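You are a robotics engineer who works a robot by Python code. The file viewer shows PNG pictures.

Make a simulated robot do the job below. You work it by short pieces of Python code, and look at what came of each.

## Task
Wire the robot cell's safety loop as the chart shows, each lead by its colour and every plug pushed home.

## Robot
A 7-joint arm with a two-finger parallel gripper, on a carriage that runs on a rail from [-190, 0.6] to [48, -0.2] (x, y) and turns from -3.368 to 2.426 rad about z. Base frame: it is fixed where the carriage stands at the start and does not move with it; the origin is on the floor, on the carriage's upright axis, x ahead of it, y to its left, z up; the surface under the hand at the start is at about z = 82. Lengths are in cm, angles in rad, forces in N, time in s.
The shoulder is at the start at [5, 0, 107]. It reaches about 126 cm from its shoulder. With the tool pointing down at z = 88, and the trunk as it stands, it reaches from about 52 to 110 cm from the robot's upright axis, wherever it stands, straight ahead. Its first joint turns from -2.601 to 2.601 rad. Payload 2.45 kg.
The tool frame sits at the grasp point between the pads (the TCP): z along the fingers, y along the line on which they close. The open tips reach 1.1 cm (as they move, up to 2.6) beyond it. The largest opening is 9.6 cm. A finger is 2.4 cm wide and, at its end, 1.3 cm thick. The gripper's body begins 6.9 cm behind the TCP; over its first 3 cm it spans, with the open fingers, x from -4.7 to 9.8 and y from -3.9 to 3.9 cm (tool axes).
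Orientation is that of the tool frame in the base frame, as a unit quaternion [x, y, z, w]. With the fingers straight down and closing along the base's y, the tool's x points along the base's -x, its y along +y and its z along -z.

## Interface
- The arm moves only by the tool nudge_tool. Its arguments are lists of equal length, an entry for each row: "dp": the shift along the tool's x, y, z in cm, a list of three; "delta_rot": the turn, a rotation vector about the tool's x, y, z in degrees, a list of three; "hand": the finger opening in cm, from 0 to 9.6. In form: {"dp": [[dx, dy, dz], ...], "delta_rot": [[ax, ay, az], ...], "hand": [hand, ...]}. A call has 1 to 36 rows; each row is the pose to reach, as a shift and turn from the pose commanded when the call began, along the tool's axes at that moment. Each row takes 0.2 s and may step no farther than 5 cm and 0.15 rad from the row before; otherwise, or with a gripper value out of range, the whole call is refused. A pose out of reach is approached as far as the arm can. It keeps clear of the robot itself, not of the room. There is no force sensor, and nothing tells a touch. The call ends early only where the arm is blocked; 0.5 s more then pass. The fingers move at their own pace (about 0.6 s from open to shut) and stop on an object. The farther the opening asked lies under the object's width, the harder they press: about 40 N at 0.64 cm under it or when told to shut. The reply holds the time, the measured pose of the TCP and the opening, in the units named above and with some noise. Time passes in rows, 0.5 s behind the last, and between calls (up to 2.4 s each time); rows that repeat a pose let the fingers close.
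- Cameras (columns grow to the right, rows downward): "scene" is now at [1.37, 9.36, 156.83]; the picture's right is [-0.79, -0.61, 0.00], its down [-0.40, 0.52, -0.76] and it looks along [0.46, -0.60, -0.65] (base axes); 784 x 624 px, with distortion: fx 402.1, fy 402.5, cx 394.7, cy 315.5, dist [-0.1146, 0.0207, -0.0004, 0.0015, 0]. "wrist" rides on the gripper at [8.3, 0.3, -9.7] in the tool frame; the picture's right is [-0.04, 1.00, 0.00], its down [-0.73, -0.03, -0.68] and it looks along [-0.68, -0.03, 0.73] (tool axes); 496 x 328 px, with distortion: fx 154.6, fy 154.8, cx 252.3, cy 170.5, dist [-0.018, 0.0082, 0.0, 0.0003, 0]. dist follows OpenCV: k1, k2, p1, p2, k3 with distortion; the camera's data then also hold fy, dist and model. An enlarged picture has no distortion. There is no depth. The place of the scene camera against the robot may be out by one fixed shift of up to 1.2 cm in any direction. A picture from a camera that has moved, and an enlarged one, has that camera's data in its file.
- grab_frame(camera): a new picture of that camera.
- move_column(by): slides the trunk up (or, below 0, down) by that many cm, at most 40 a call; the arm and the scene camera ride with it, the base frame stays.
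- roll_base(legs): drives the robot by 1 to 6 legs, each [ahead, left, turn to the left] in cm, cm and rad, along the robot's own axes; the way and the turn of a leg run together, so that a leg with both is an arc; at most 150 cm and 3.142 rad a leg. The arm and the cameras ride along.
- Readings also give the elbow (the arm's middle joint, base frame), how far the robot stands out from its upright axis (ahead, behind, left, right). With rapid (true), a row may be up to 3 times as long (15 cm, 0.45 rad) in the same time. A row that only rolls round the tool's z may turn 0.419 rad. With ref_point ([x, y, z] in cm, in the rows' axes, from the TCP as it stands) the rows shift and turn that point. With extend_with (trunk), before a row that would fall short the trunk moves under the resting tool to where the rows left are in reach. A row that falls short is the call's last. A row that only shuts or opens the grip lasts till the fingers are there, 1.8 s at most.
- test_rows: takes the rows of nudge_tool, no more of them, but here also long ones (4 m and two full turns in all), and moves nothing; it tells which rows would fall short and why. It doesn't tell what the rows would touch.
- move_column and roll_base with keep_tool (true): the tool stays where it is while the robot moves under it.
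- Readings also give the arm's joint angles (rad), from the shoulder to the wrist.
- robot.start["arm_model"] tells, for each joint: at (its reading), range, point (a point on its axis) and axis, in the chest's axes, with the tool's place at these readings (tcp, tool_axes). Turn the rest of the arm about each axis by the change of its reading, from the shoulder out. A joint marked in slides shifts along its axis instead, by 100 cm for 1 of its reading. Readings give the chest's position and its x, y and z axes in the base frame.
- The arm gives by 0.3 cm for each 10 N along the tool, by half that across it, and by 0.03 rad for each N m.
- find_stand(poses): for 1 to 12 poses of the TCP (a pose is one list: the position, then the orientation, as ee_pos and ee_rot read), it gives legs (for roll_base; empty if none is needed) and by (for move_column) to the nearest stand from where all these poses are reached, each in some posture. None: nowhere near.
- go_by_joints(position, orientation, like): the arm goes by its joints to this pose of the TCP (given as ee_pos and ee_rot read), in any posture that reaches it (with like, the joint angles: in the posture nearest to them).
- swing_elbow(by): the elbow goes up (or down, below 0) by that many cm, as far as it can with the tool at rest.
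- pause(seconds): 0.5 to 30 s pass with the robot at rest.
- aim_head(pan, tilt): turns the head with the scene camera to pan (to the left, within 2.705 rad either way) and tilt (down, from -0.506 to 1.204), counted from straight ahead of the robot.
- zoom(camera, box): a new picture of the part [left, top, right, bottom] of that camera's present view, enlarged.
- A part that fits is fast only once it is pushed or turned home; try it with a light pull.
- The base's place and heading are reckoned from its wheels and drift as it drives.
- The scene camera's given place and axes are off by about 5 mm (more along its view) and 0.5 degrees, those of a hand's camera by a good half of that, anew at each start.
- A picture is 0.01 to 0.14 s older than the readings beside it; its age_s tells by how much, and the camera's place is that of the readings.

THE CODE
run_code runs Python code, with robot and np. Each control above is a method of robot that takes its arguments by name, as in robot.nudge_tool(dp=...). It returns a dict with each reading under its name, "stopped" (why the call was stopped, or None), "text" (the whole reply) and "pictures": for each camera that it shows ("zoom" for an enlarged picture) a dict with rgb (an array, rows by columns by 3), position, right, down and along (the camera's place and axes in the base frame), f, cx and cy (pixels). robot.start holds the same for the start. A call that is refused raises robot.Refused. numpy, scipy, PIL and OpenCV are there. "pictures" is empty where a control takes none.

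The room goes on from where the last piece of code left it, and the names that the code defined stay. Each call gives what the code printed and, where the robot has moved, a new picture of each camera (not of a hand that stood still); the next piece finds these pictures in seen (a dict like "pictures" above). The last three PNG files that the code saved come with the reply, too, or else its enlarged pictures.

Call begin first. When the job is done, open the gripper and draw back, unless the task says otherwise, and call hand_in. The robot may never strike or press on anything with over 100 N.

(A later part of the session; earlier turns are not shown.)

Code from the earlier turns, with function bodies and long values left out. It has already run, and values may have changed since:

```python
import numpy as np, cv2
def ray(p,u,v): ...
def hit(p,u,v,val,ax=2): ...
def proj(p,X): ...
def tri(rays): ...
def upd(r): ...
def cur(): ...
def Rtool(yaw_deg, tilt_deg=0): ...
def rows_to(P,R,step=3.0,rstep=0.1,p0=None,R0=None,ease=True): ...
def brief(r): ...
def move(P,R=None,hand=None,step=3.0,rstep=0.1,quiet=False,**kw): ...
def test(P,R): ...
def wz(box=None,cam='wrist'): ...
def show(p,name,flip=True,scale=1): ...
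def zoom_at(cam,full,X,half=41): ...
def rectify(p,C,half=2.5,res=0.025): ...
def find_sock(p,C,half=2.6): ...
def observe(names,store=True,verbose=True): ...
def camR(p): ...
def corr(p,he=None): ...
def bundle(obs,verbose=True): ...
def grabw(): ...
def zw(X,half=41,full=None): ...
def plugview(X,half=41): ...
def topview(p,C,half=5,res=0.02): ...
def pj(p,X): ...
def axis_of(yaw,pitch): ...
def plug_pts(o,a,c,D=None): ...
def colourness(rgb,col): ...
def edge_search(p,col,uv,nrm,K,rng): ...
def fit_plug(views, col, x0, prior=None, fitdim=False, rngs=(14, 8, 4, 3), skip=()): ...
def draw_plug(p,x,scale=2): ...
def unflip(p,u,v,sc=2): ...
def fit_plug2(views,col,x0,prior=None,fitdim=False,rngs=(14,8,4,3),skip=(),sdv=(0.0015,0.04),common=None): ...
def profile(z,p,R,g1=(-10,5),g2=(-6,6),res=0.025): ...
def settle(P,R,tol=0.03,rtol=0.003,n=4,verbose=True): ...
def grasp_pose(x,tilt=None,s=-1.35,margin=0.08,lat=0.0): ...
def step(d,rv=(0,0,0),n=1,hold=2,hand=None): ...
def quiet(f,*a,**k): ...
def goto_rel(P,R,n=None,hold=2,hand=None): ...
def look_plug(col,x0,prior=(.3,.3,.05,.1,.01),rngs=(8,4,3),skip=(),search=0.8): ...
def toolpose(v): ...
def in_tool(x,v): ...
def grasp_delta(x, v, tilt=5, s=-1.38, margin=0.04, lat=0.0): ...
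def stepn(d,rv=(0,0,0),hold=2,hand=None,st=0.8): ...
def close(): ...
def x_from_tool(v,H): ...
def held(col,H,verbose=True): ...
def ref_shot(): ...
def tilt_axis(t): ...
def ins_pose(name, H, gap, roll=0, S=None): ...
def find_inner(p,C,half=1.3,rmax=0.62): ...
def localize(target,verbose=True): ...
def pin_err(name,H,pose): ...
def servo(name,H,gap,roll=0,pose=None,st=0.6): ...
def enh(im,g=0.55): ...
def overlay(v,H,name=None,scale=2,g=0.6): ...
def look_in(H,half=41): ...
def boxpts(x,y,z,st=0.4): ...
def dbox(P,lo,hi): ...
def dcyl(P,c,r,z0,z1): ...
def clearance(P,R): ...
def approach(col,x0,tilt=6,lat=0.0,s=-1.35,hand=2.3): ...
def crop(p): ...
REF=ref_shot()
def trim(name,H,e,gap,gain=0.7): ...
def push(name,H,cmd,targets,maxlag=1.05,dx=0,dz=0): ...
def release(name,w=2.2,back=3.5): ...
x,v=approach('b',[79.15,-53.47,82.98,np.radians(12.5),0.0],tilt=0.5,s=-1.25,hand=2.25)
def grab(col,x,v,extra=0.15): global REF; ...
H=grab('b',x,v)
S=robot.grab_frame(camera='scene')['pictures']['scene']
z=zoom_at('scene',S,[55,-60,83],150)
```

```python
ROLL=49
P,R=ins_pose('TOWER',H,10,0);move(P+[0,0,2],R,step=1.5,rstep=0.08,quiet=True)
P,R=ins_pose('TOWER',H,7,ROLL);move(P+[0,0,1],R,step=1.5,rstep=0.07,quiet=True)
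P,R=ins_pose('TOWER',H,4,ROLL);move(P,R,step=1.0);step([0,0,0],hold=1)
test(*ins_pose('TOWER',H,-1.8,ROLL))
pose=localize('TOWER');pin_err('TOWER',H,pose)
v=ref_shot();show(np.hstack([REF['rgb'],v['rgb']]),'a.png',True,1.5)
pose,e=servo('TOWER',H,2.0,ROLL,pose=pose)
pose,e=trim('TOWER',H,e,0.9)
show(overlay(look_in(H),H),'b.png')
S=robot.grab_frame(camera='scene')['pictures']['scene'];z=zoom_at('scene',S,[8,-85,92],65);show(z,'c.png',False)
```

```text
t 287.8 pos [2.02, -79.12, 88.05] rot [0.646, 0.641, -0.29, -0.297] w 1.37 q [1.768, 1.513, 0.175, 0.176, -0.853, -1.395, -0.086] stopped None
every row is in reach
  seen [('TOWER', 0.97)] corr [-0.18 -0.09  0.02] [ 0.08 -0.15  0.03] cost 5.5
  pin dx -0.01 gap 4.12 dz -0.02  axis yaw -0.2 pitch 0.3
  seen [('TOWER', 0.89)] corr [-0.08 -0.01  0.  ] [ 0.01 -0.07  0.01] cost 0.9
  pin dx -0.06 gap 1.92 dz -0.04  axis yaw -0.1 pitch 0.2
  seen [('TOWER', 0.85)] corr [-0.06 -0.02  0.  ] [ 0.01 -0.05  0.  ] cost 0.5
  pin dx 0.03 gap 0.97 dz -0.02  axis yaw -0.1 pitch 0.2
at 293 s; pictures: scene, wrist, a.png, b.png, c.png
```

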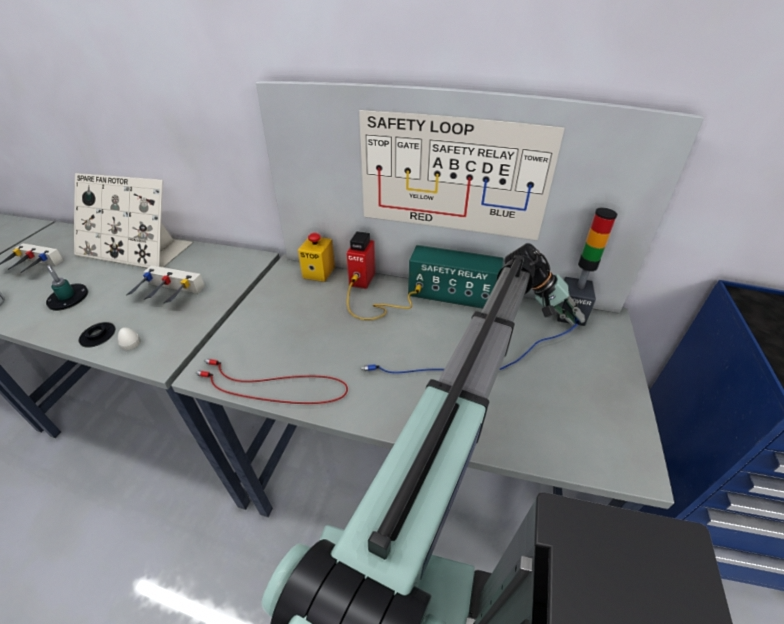

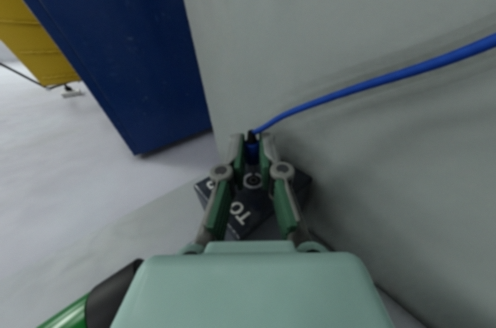

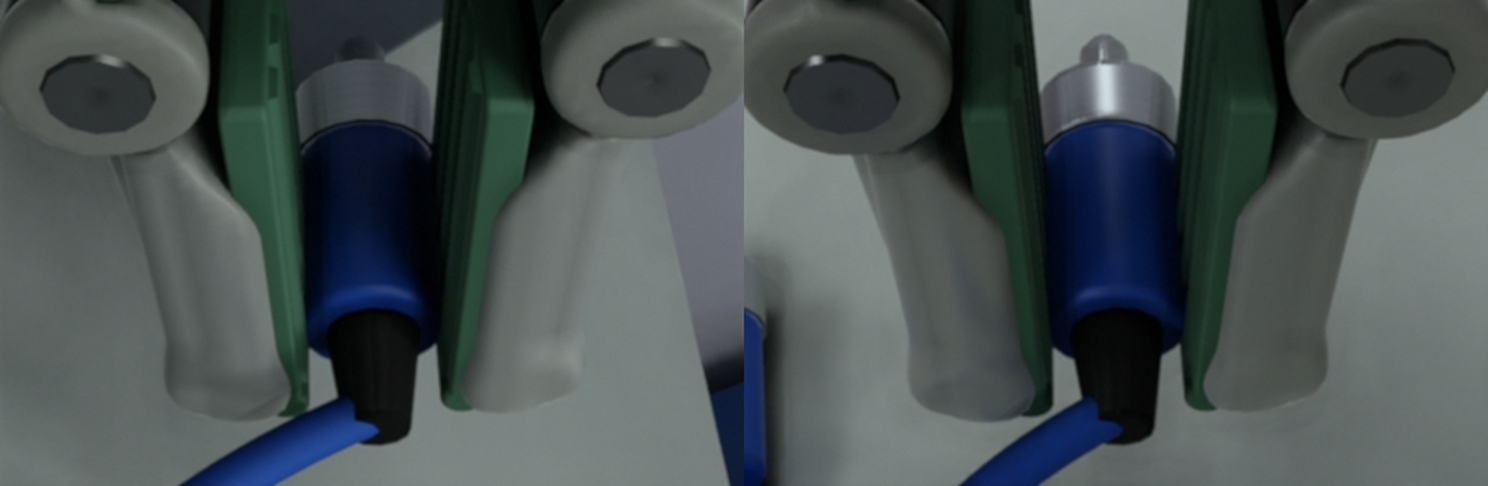

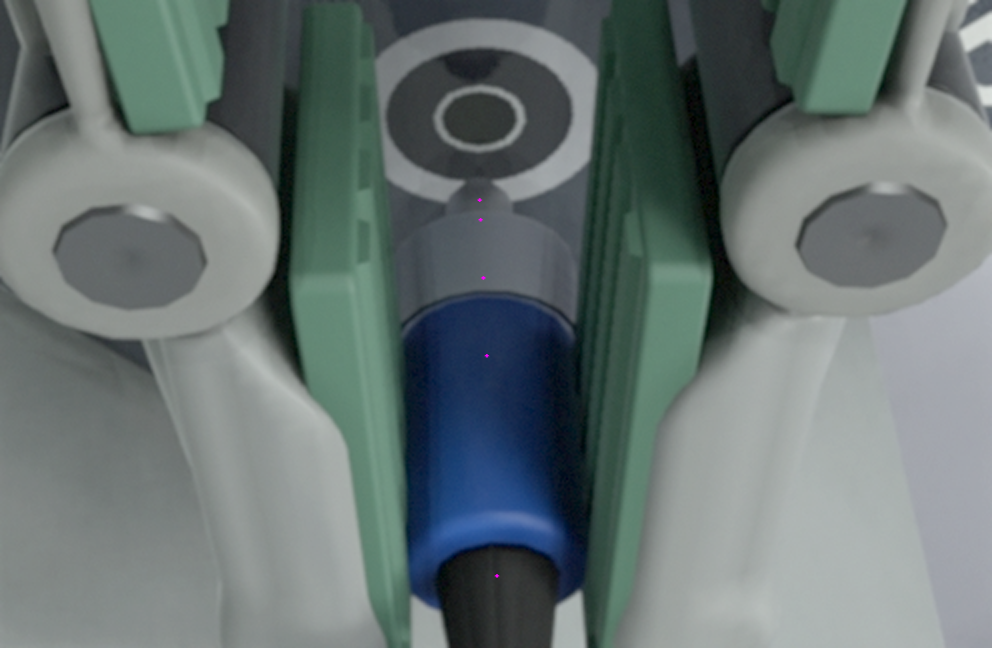

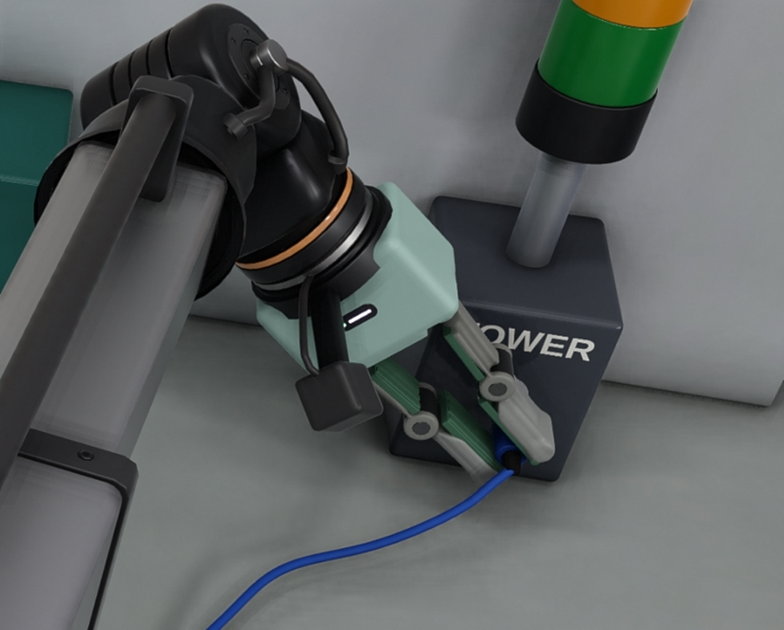

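```python
pose,e=trim('TOWER',H,e,0.4);show(overlay(look_in(H),H),'b.png')
if abs(e[0])<0.13 and abs(e[2])<0.13:
    cmd,e=push('TOWER',H,0.4,[-0.2,-0.6,-0.95,-1.25,-1.5],dx=-0.6*e[0],dz=-0.6*e[2])
```

```text
seen [('TOWER', 0.81)] corr [ 0.   -0.04  0.  ] [ 0.03  0.   -0.  ] cost 0.2
  pin dx -0.16 gap 0.34 dz 0.03  axis yaw -0.1 pitch 0.2
at 296 s; pictures: scene, wrist, b.png
```

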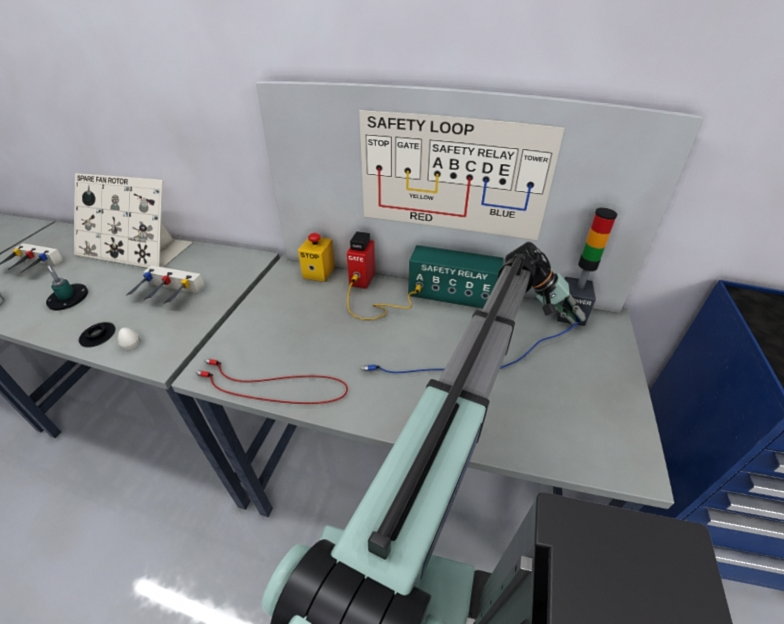

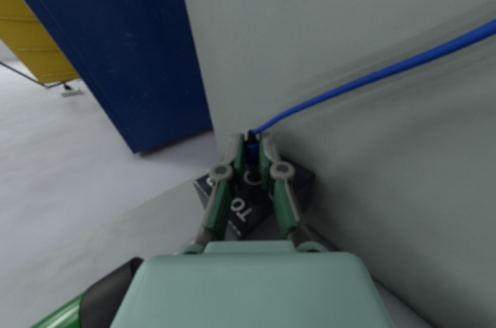

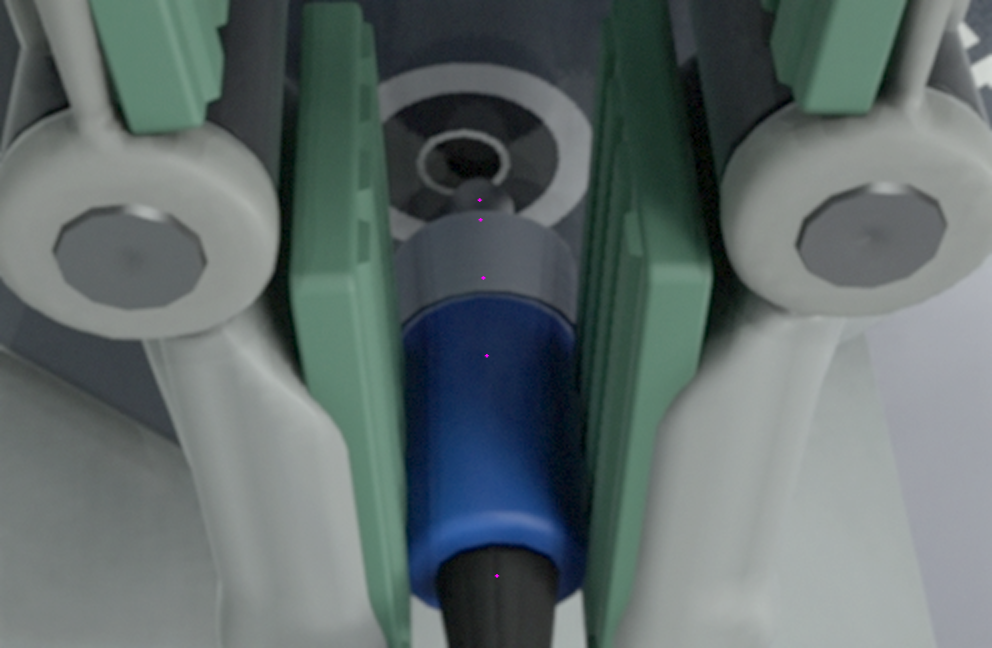

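```python
for i in range(3):
    pose,e=trim('TOWER',H,e,e[1],gain=0.65)
    if abs(e[0])<0.09 and abs(e[2])<0.09: break
show(overlay(look_in(H),H),'b.png')
if abs(e[0])<0.1 and abs(e[2])<0.1:
    cmd,e=push('TOWER',H,0.38,[-0.2,-0.6,-0.95,-1.25,-1.5],dx=-0.4*e[0],dz=-0.5*e[2])
```

```text
seen [('TOWER', 0.82)] corr [-0.07  0.03 -0.  ] [-0.02 -0.05  0.  ] cost 0.7
  pin dx 0.00 gap 0.44 dz -0.03  axis yaw -0.1 pitch 0.3
cmd gap -0.20 w 1.37  pin dx 0.12 gap -0.04 dz -0.02  axis yaw -0.1 pitch 0.3
cmd gap -0.60 w 1.37  pin dx 0.17 gap -0.19 dz -0.01  axis yaw -0.4 pitch -0.1
cmd gap -0.95 w 1.37  pin dx 0.13 gap -0.32 dz -0.04  axis yaw -0.6 pitch -0.2
cmd gap -1.25 w 1.37  pin dx 0.18 gap -0.66 dz 0.04  axis yaw -0.6 pitch -0.3
cmd gap -1.50 w 1.37  pin dx 0.05 gap -0.55 dz 0.04  axis yaw -0.8 pitch -0.5
at 303 s; pictures: scene, wrist, b.png, a.png
```

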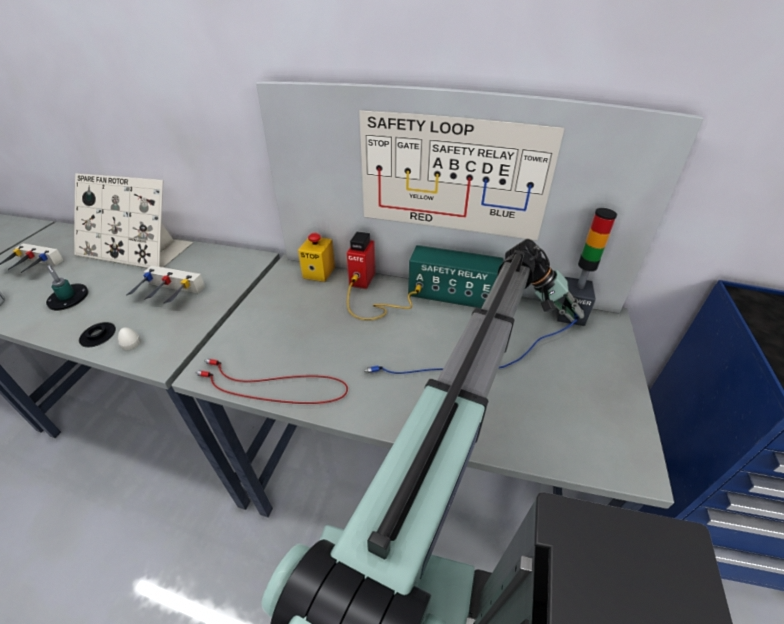

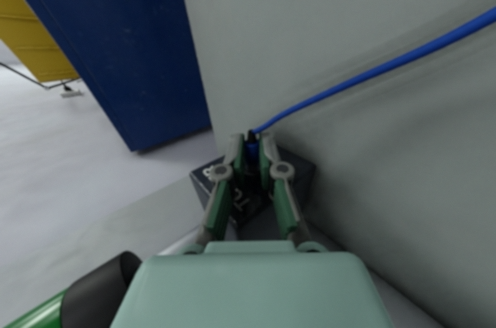

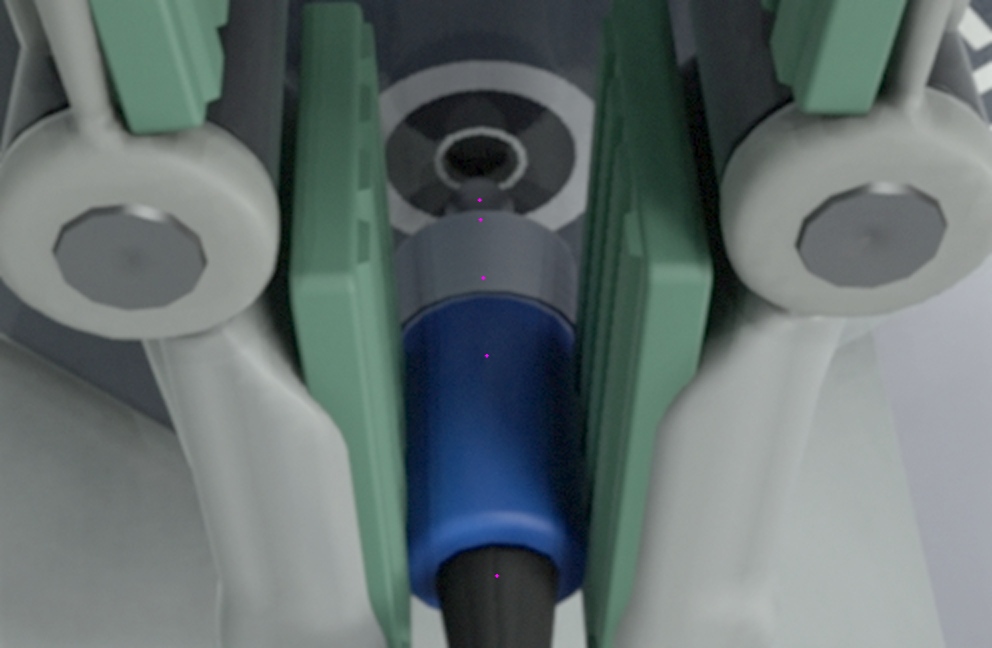

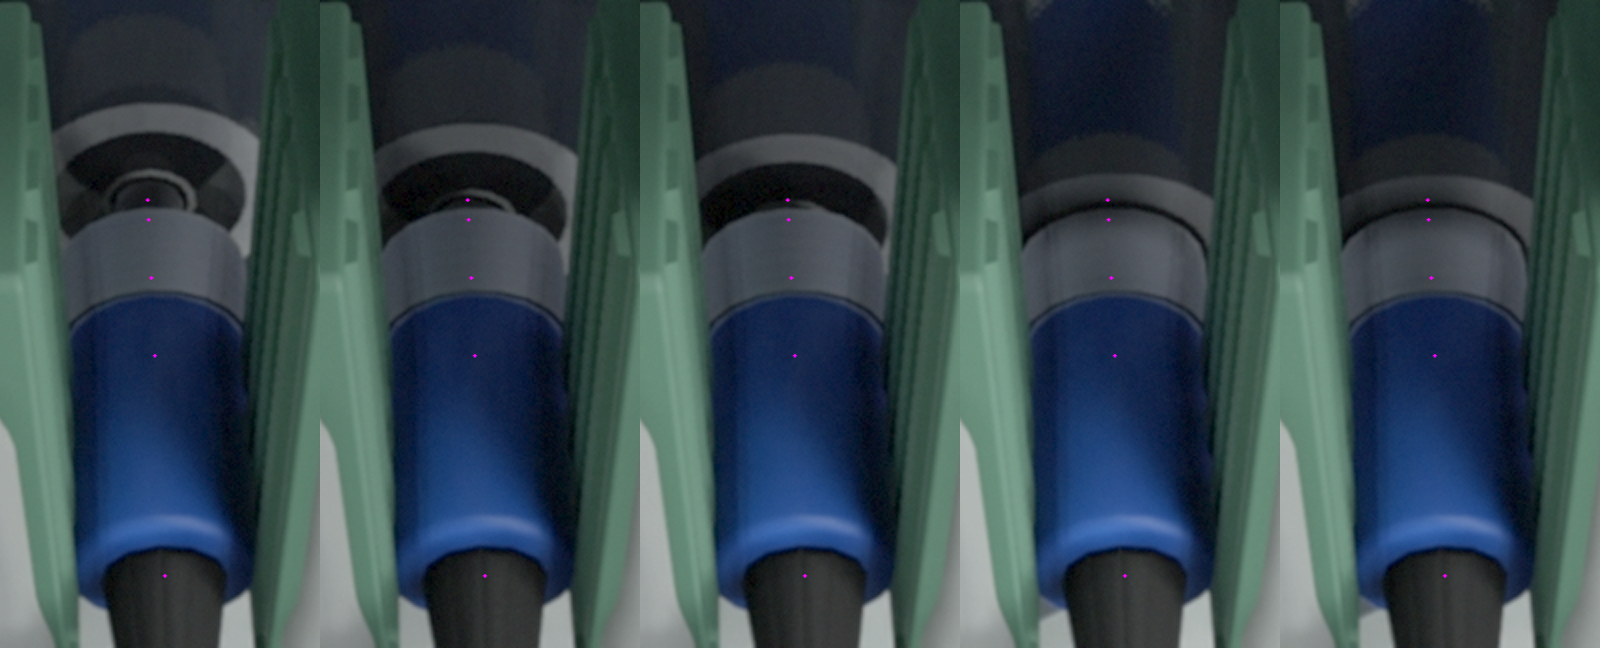

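```python
cmd,e=push('TOWER',H,cmd,[-0.72,-0.45,-1.3,-0.72])
release('TOWER')
move([8,-72,99],Rtool(-90,0),quiet=True,step=2)
S=robot.grab_frame(camera='scene')['pictures']['scene'];print(hit(S,372,369,83))
move([35,-60,99],Rtool(-30,0),quiet=True)
move([53,-54,93],Rtool(0,0),quiet=True);step([0,0,0],hold=1)
v=zw([49,-54,83],80);show(topview(v,[49,-54,83.0],7),'b.png',False,1.3)
```

```text
cmd gap -0.72 w 1.37  pin dx 0.11 gap -0.72 dz 0.04  axis yaw -0.1 pitch 0.2
cmd gap -0.45 w 1.37  pin dx 0.21 gap -0.78 dz -0.03  axis yaw 0.2 pitch 0.6
cmd gap -1.30 w 1.37  pin dx 0.07 gap -0.76 dz -0.09  axis yaw -0.6 pitch -0.0
cmd gap -0.72 w 1.37  pin dx 0.10 gap -0.67 dz 0.00  axis yaw -0.2 pitch 0.1
[ 50.8  -55.69  83.  ]
at 320 s; pictures: scene, wrist, a.png, b.png
```

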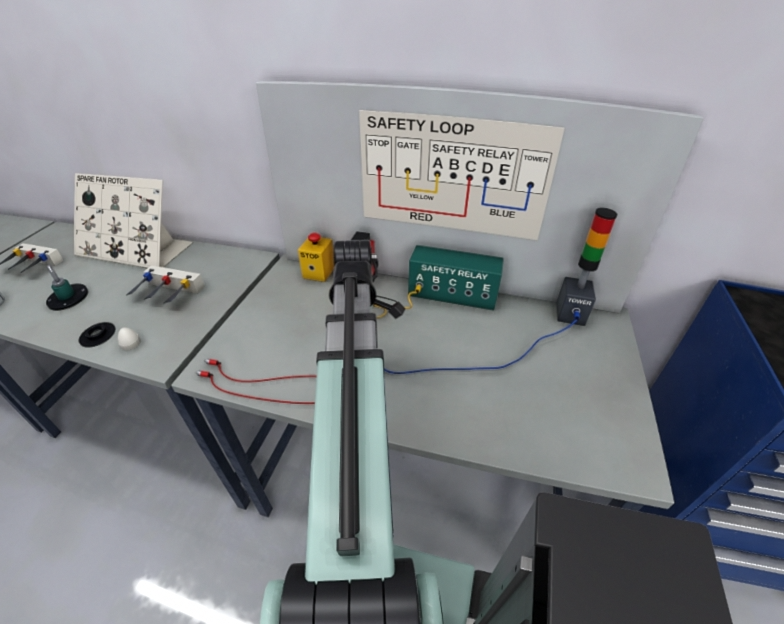

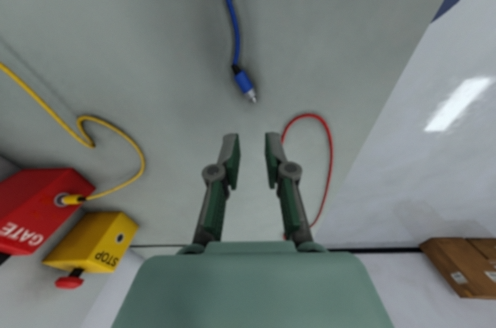

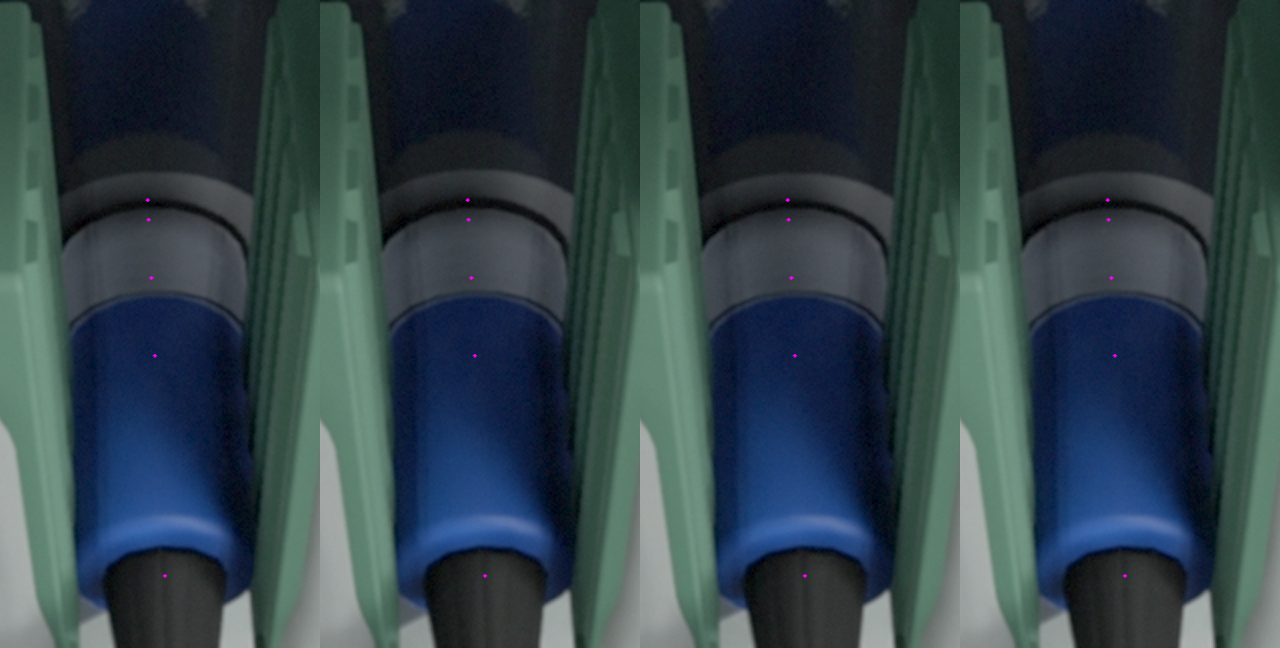

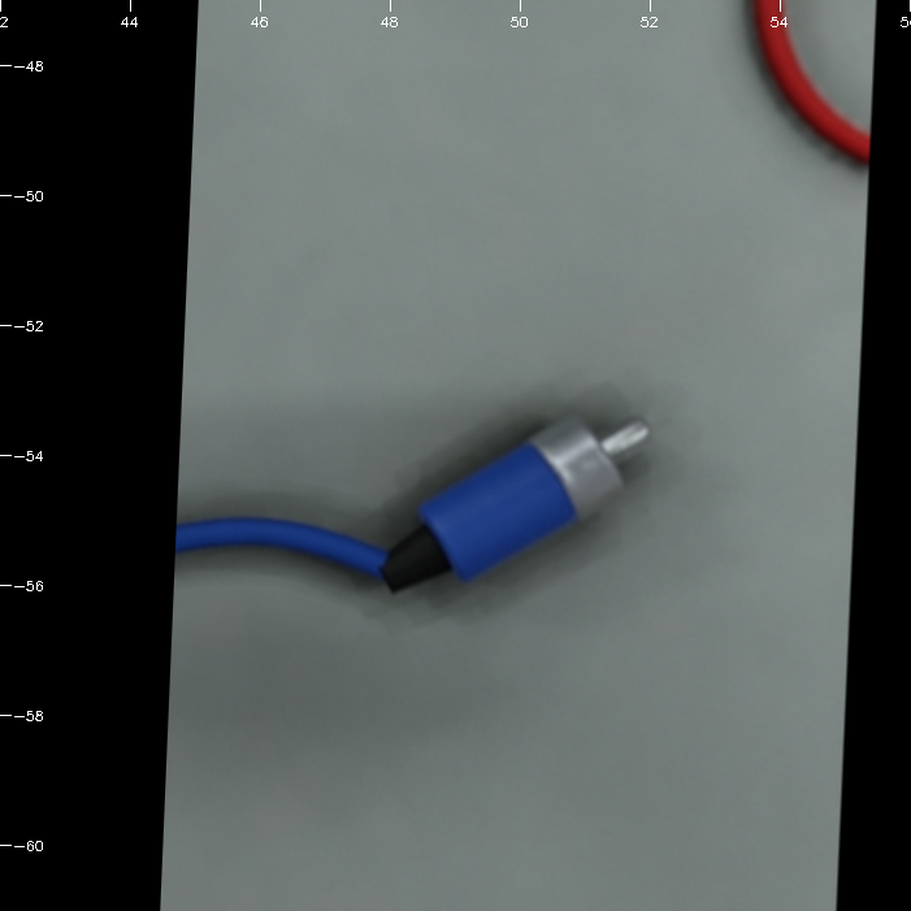

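```python
x,v=approach('b',[50.48,-54.4,82.98,np.radians(30),0.0],tilt=0.5,s=-1.25,hand=2.3)
```

```text
fit b [ 50.48 -54.4   82.99] yaw,pitch [30.23  0.88] sd [0.01 0.01 0.04] [0.29 0.63] n 52 rms 0.35 
fit b [ 50.4  -54.52  83.03] yaw,pitch [30.17  0.29] sd [0.02 0.01 0.03] [0.24 0.87] n 51 rms 0.44 
fit b [ 50.41 -54.56  82.9 ] yaw,pitch [30.05 -0.13] sd [0.02 0.01 0.02] [0.23 0.78] n 48 rms 0.39 
(array([-1.33,  0.01,  1.75]), array([-1.  , -0.  ,  0.01]))
t 323.8 pos [49.24, -55.29, 84.71] rot [-0.262, 0.965, 0.0, 0.004] w 2.22 q [1.309, 1.56, 0.054, 0.056, 0.009, -1.56, -1.843] stopped None
at 324 s; pictures: scene, wrist, a.png
```

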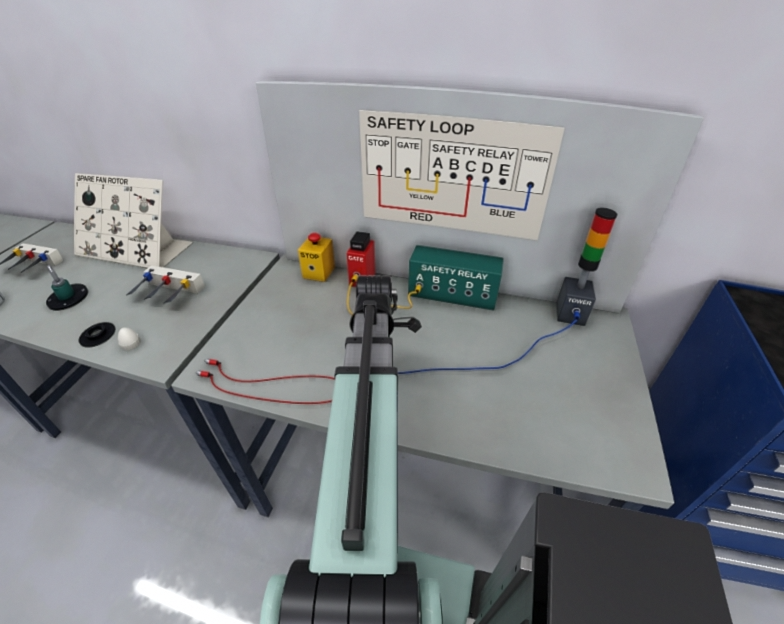

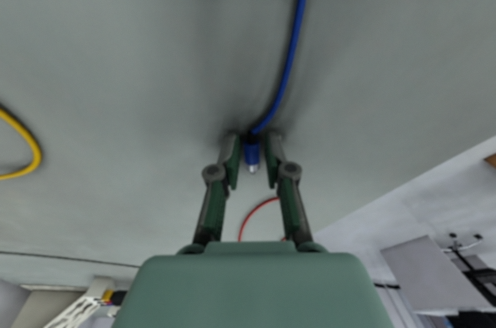

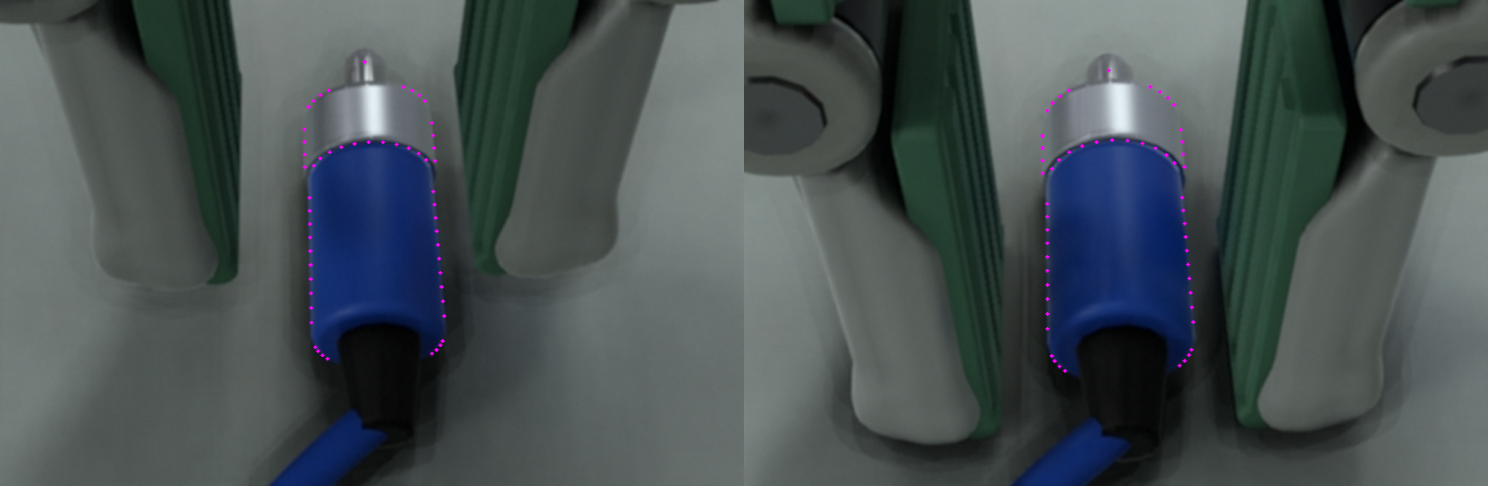

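```python
H=grab('b',x,v);print(H,clearance(*ins_pose('D',H,-0.75,0)))
```

```text
adjust [ 0.05  0.05 -0.05] [ 0.12 -0.06 -0.2 ]
fit b [ 50.4  -54.69  82.91] yaw,pitch [30.15 -0.18] sd [0.02 0.01 0.02] [0.22 0.42] n 49 rms 0.40 
pre (array([-1.3 ,  0.02,  1.66]), array([-1.  , -0.  ,  0.01]))
width 1.36
1.36 [49.27, -55.18, 85.28]
1.36 [49.2, -55.32, 88.42]
(array([-1.3 ,  0.06,  1.66]), array([-1.  , -0.  ,  0.01])) {'relay': 0.8}
at 332 s; pictures: scene, wrist, a.png, b.png
```

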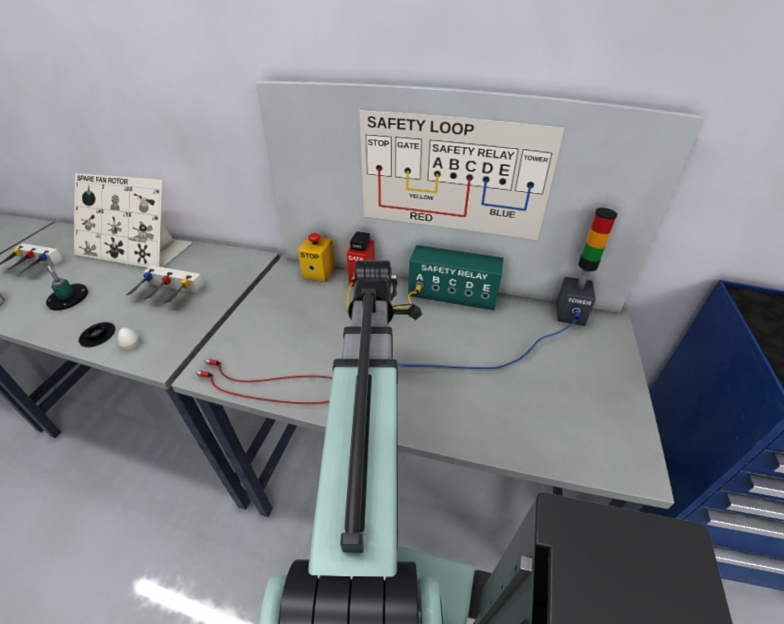

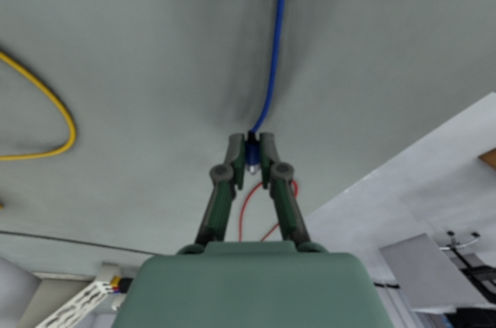

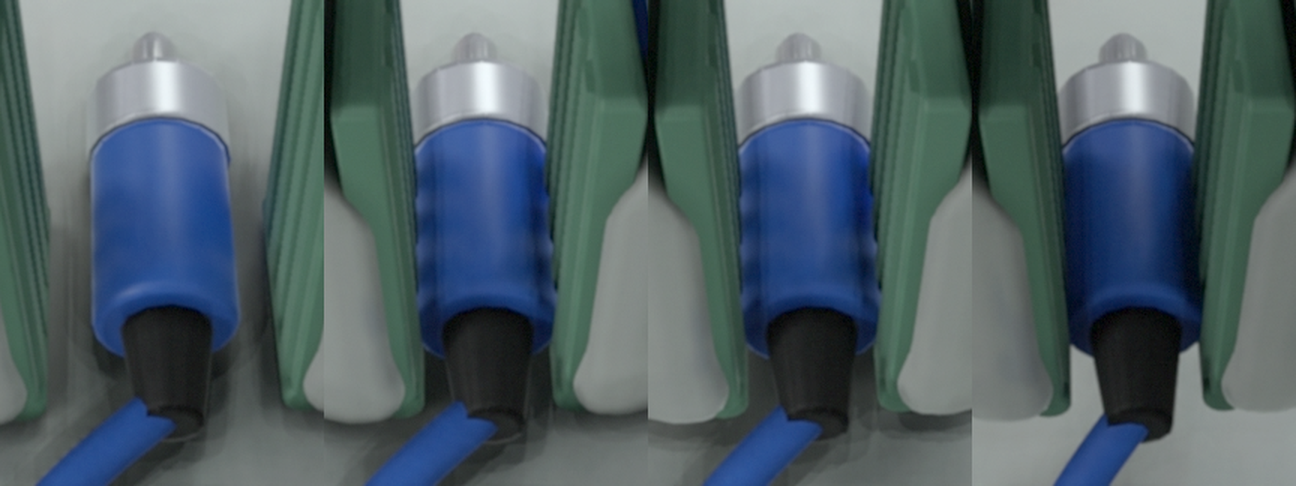

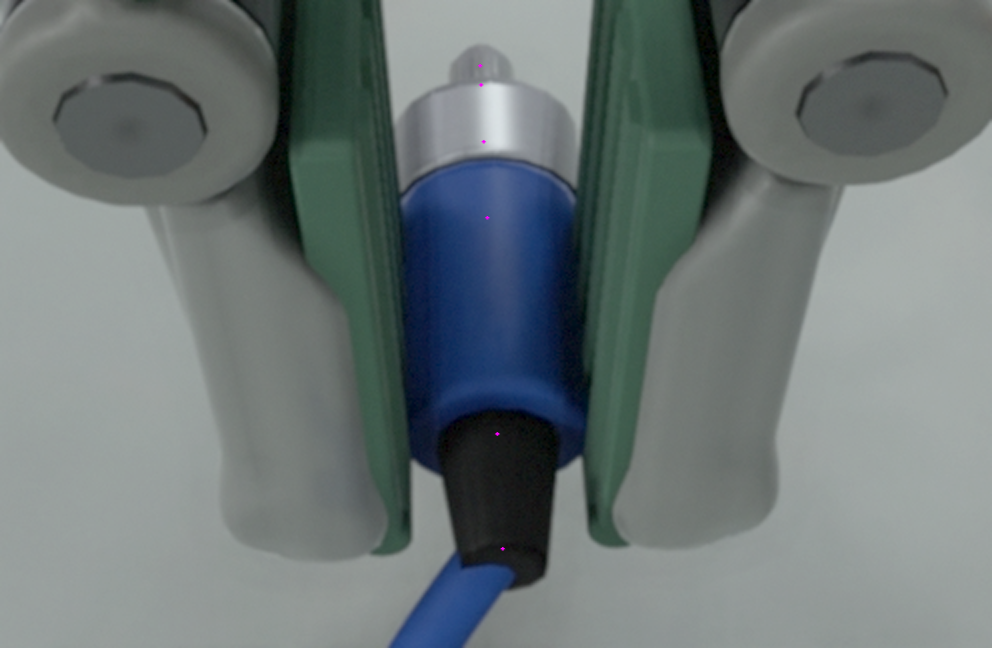

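```python
H=(np.array([-1.27,0.06,1.67]),tilt_axis(0.0));ROLL=0
move([40,-62,90],Rtool(-30,0),step=1.5,rstep=0.08,quiet=True)
P,R=ins_pose('D',H,9,0);move(P+[0,0,1],R,step=1.5,rstep=0.08,quiet=True)
P,R=ins_pose('D',H,4,0);move(P,R,step=1.2);step([0,0,0],hold=1)
pose=localize('D');pin_err('D',H,pose)
full=grabw();im,g=rectify(zw([42,-86.1,91],80,full),np.array([42,-86.15,90]),half=6,res=0.03)
for k in range(85,96): j=int((96-k)/0.03);im[j,::5]=255;cv2.putText(im,str(k),(2,j-2),0,0.4,(255,255,0),1)
show(im,'c.png',False,1.5)
v=ref_shot();show(np.hstack([REF['rgb'],v['rgb']]),'a.png',True,1.5)
```

```text
t 339.5 pos [31.29, -79.38, 88.69] rot [0.707, 0.707, -0.002, 0.001] w 1.42 q [1.607, 1.613, 0.166, 0.168, -0.002, -1.609, -0.042] stopped None
  seen [('B', 0.97), ('D', 0.97)] corr [-0.05 -0.01  0.03] [ 0.01 -0.06 -0.  ] cost 0.5
  pin dx 0.32 gap 3.83 dz -0.02  axis yaw 0.0 pitch 0.2
at 340 s; pictures: scene, wrist, c.png, a.png
```

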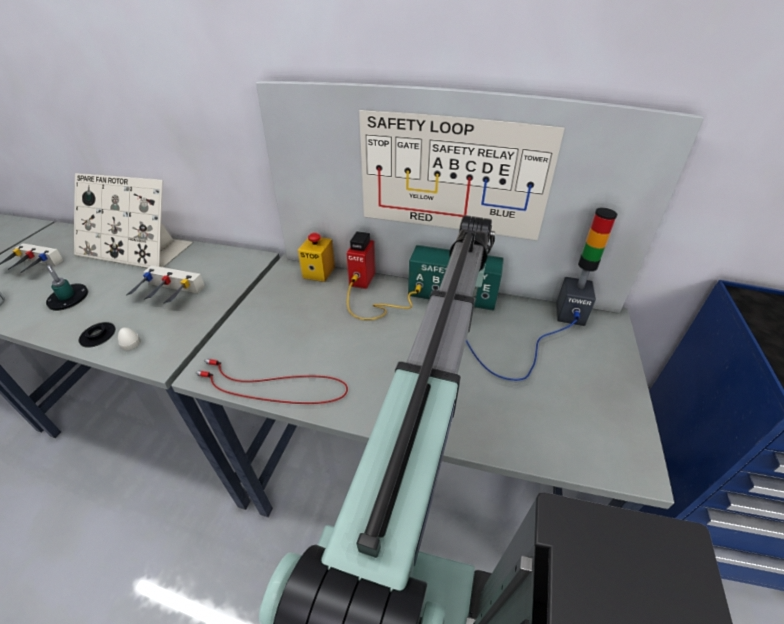

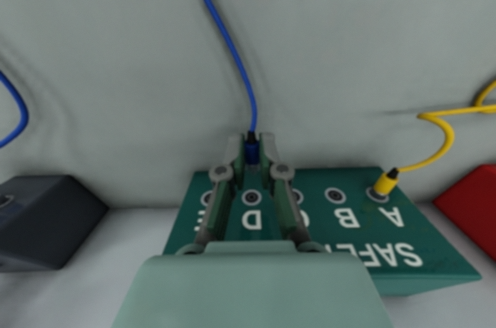

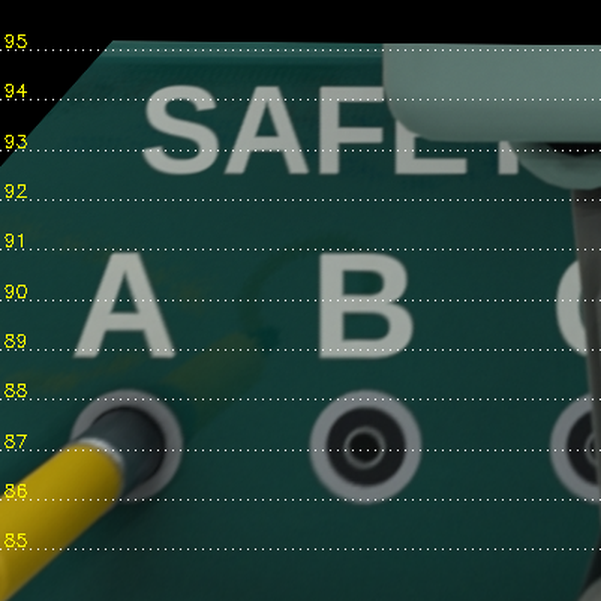

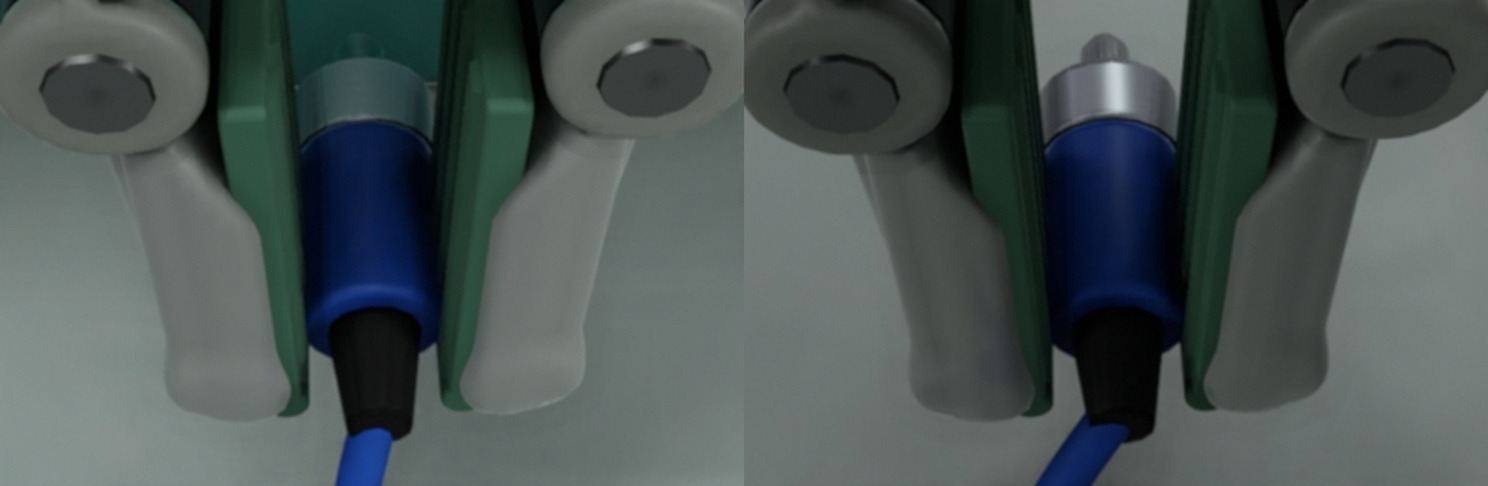

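```python
def align(name,H,roll,pose):
    pose,e=servo(name,H,2.0,roll,pose=pose)
    pose,e=trim(name,H,e,0.9)
    pose,e=trim(name,H,e,0.42)
    for i in range(3):
        if abs(e[0])<0.08 and abs(e[2])<0.08: break
        pose,e=trim(name,H,e,e[1],gain=0.65)
    show(overlay(look_in(H),H),'b.png');return pose,e
pose,e=align('D',H,0,pose)
```

```text
seen [('B', 0.96), ('D', 0.9)] corr [ 0.06  0.03 -0.01] [-0.03  0.04 -0.06] cost 1.0
  pin dx -0.09 gap 1.99 dz 0.07  axis yaw 0.1 pitch 0.3
  seen [('B', 0.96), ('D', 0.85)] corr [0.08 0.01 0.01] [-0.01  0.05 -0.07] cost 1.2
  pin dx -0.00 gap 0.96 dz -0.04  axis yaw 0.1 pitch 0.2
  seen [('B', 0.96), ('C', 0.94), ('D', 0.79)] corr [-0.02 -0.    0.02] [ 0.   -0.03 -0.05] cost 0.4
  pin dx -0.04 gap 0.41 dz -0.04  axis yaw 0.1 pitch 0.3
at 344 s; pictures: scene, wrist, b.png
```

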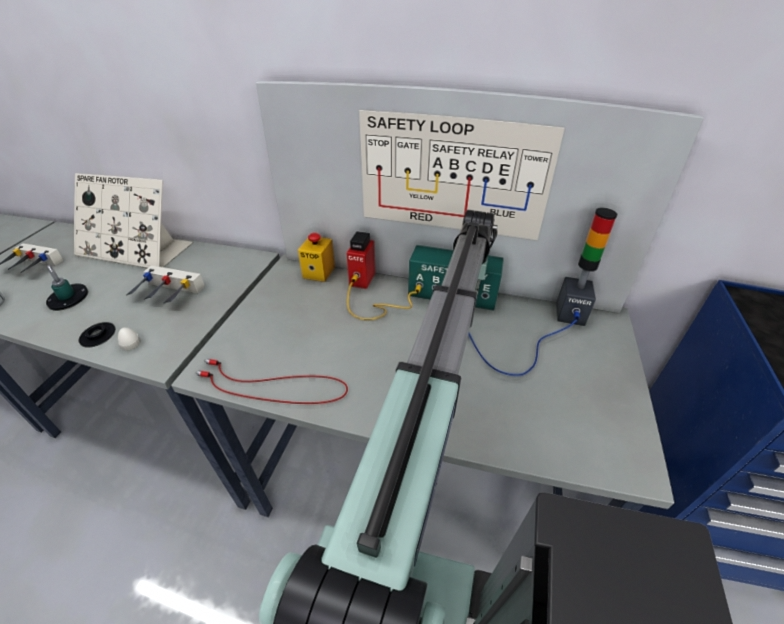

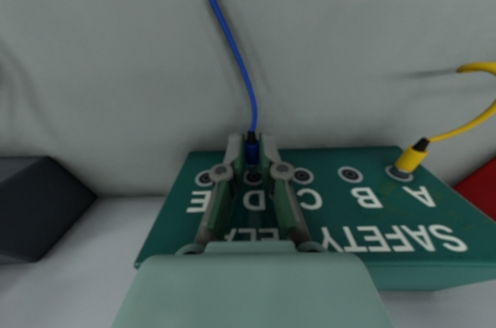

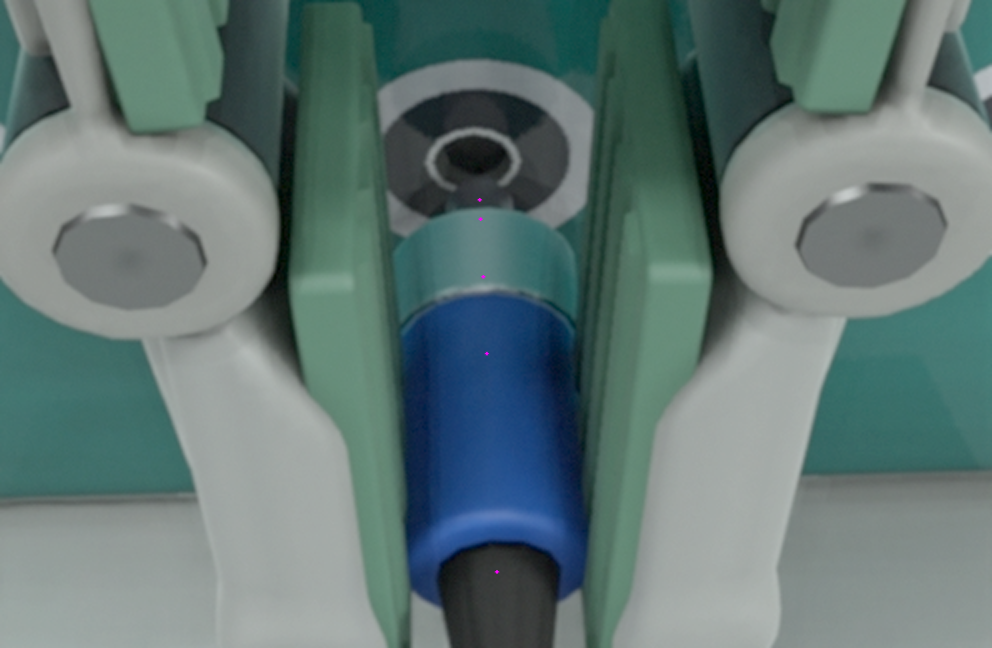

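```python
cmd,e=push('D',H,e[1],[-0.2,-0.6,-0.95,-1.25,-1.55],dx=-0.5*e[0],dz=-0.7*e[2])
```

```text
cmd gap -0.20 w 1.35  pin dx 0.01 gap -0.05 dz 0.05  axis yaw 0.1 pitch 0.1
cmd gap -0.60 w 1.35  pin dx -0.01 gap -0.22 dz 0.10  axis yaw 0.1 pitch -0.2
cmd gap -0.95 w 1.35  pin dx 0.04 gap -0.67 dz 0.03  axis yaw 0.1 pitch -0.2
cmd gap -1.25 w 1.35  pin dx 0.01 gap -0.71 dz 0.09  axis yaw 0.0 pitch -0.5
cmd gap -1.55 w 1.35  pin dx 0.01 gap -0.72 dz 0.08  axis yaw -0.1 pitch -0.9
at 349 s; pictures: scene, wrist, a.png
```

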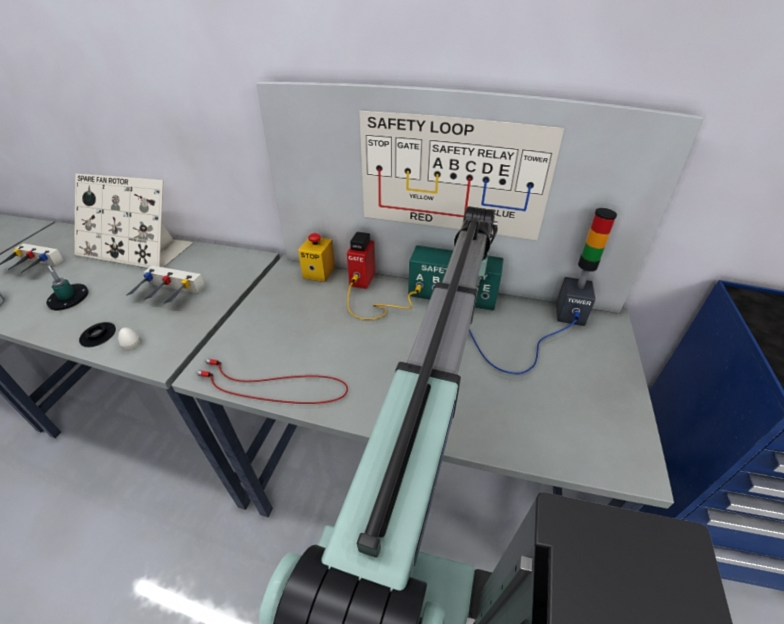

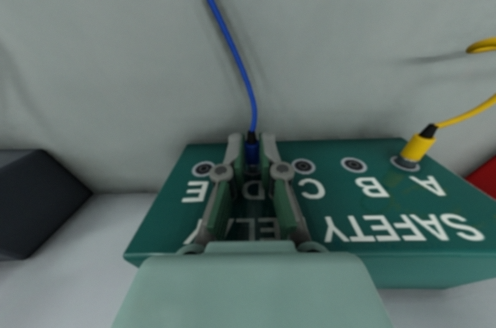

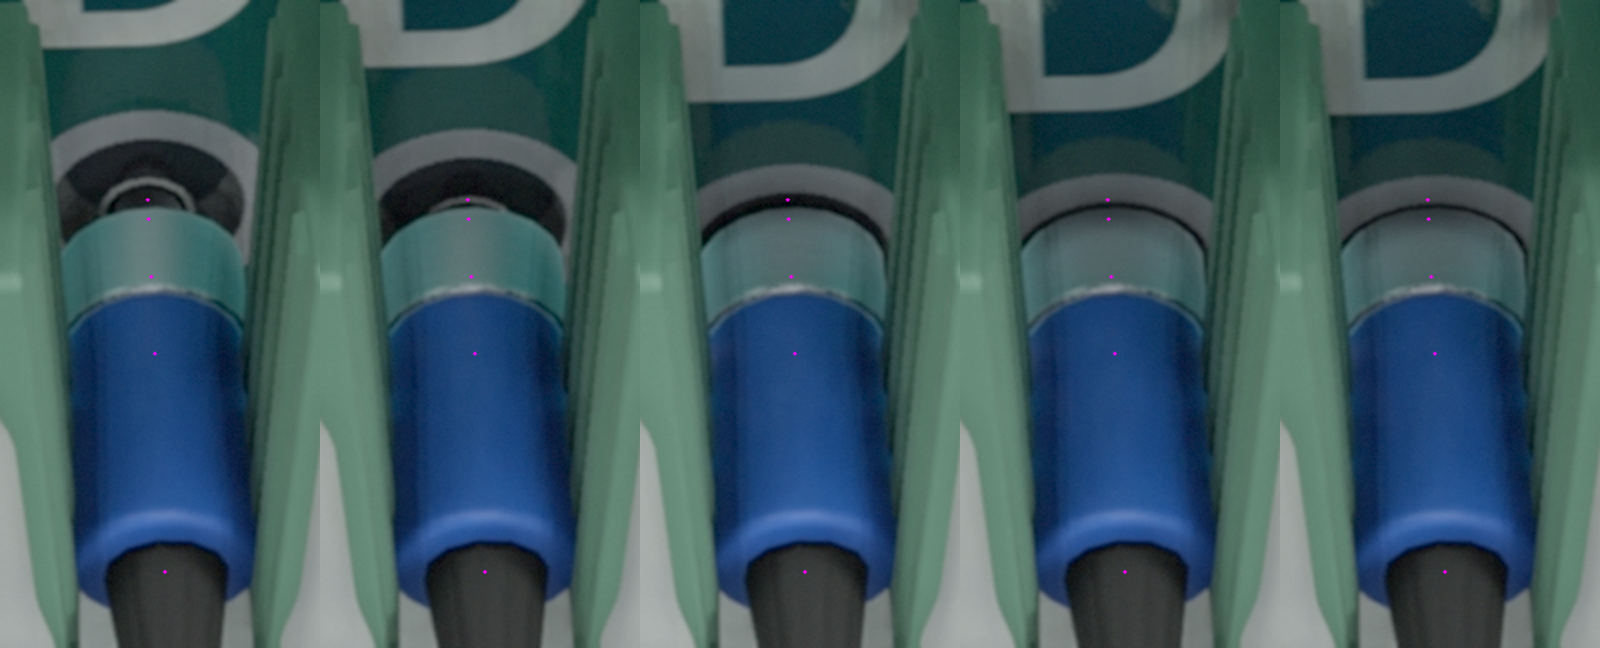

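```python
cmd,e=push('D',H,cmd,[-0.75,-0.5,-1.35,-0.75])
release('D')
move([34,-72,100],Rtool(-90,0),quiet=True,step=2)
move([70,-55,100],Rtool(-30,0),quiet=True)
move([94,-44,93],Rtool(0,0),quiet=True);step([0,0,0],hold=1)
v=zw([90,-44,83],80);show(topview(v,[89,-44,83.0],7),'b.png',False,1.3)
```

```text
cmd gap -0.75 w 1.35  pin dx 0.01 gap -0.71 dz 0.09  axis yaw -0.0 pitch 0.0
cmd gap -0.50 w 1.35  pin dx 0.01 gap -0.70 dz 0.10  axis yaw 0.0 pitch 0.5
cmd gap -1.35 w 1.35  pin dx 0.02 gap -0.72 dz 0.08  axis yaw 0.0 pitch -0.5
cmd gap -0.75 w 1.35  pin dx 0.01 gap -0.70 dz 0.09  axis yaw 0.1 pitch 0.1
at 366 s; pictures: scene, wrist, a.png, b.png
```

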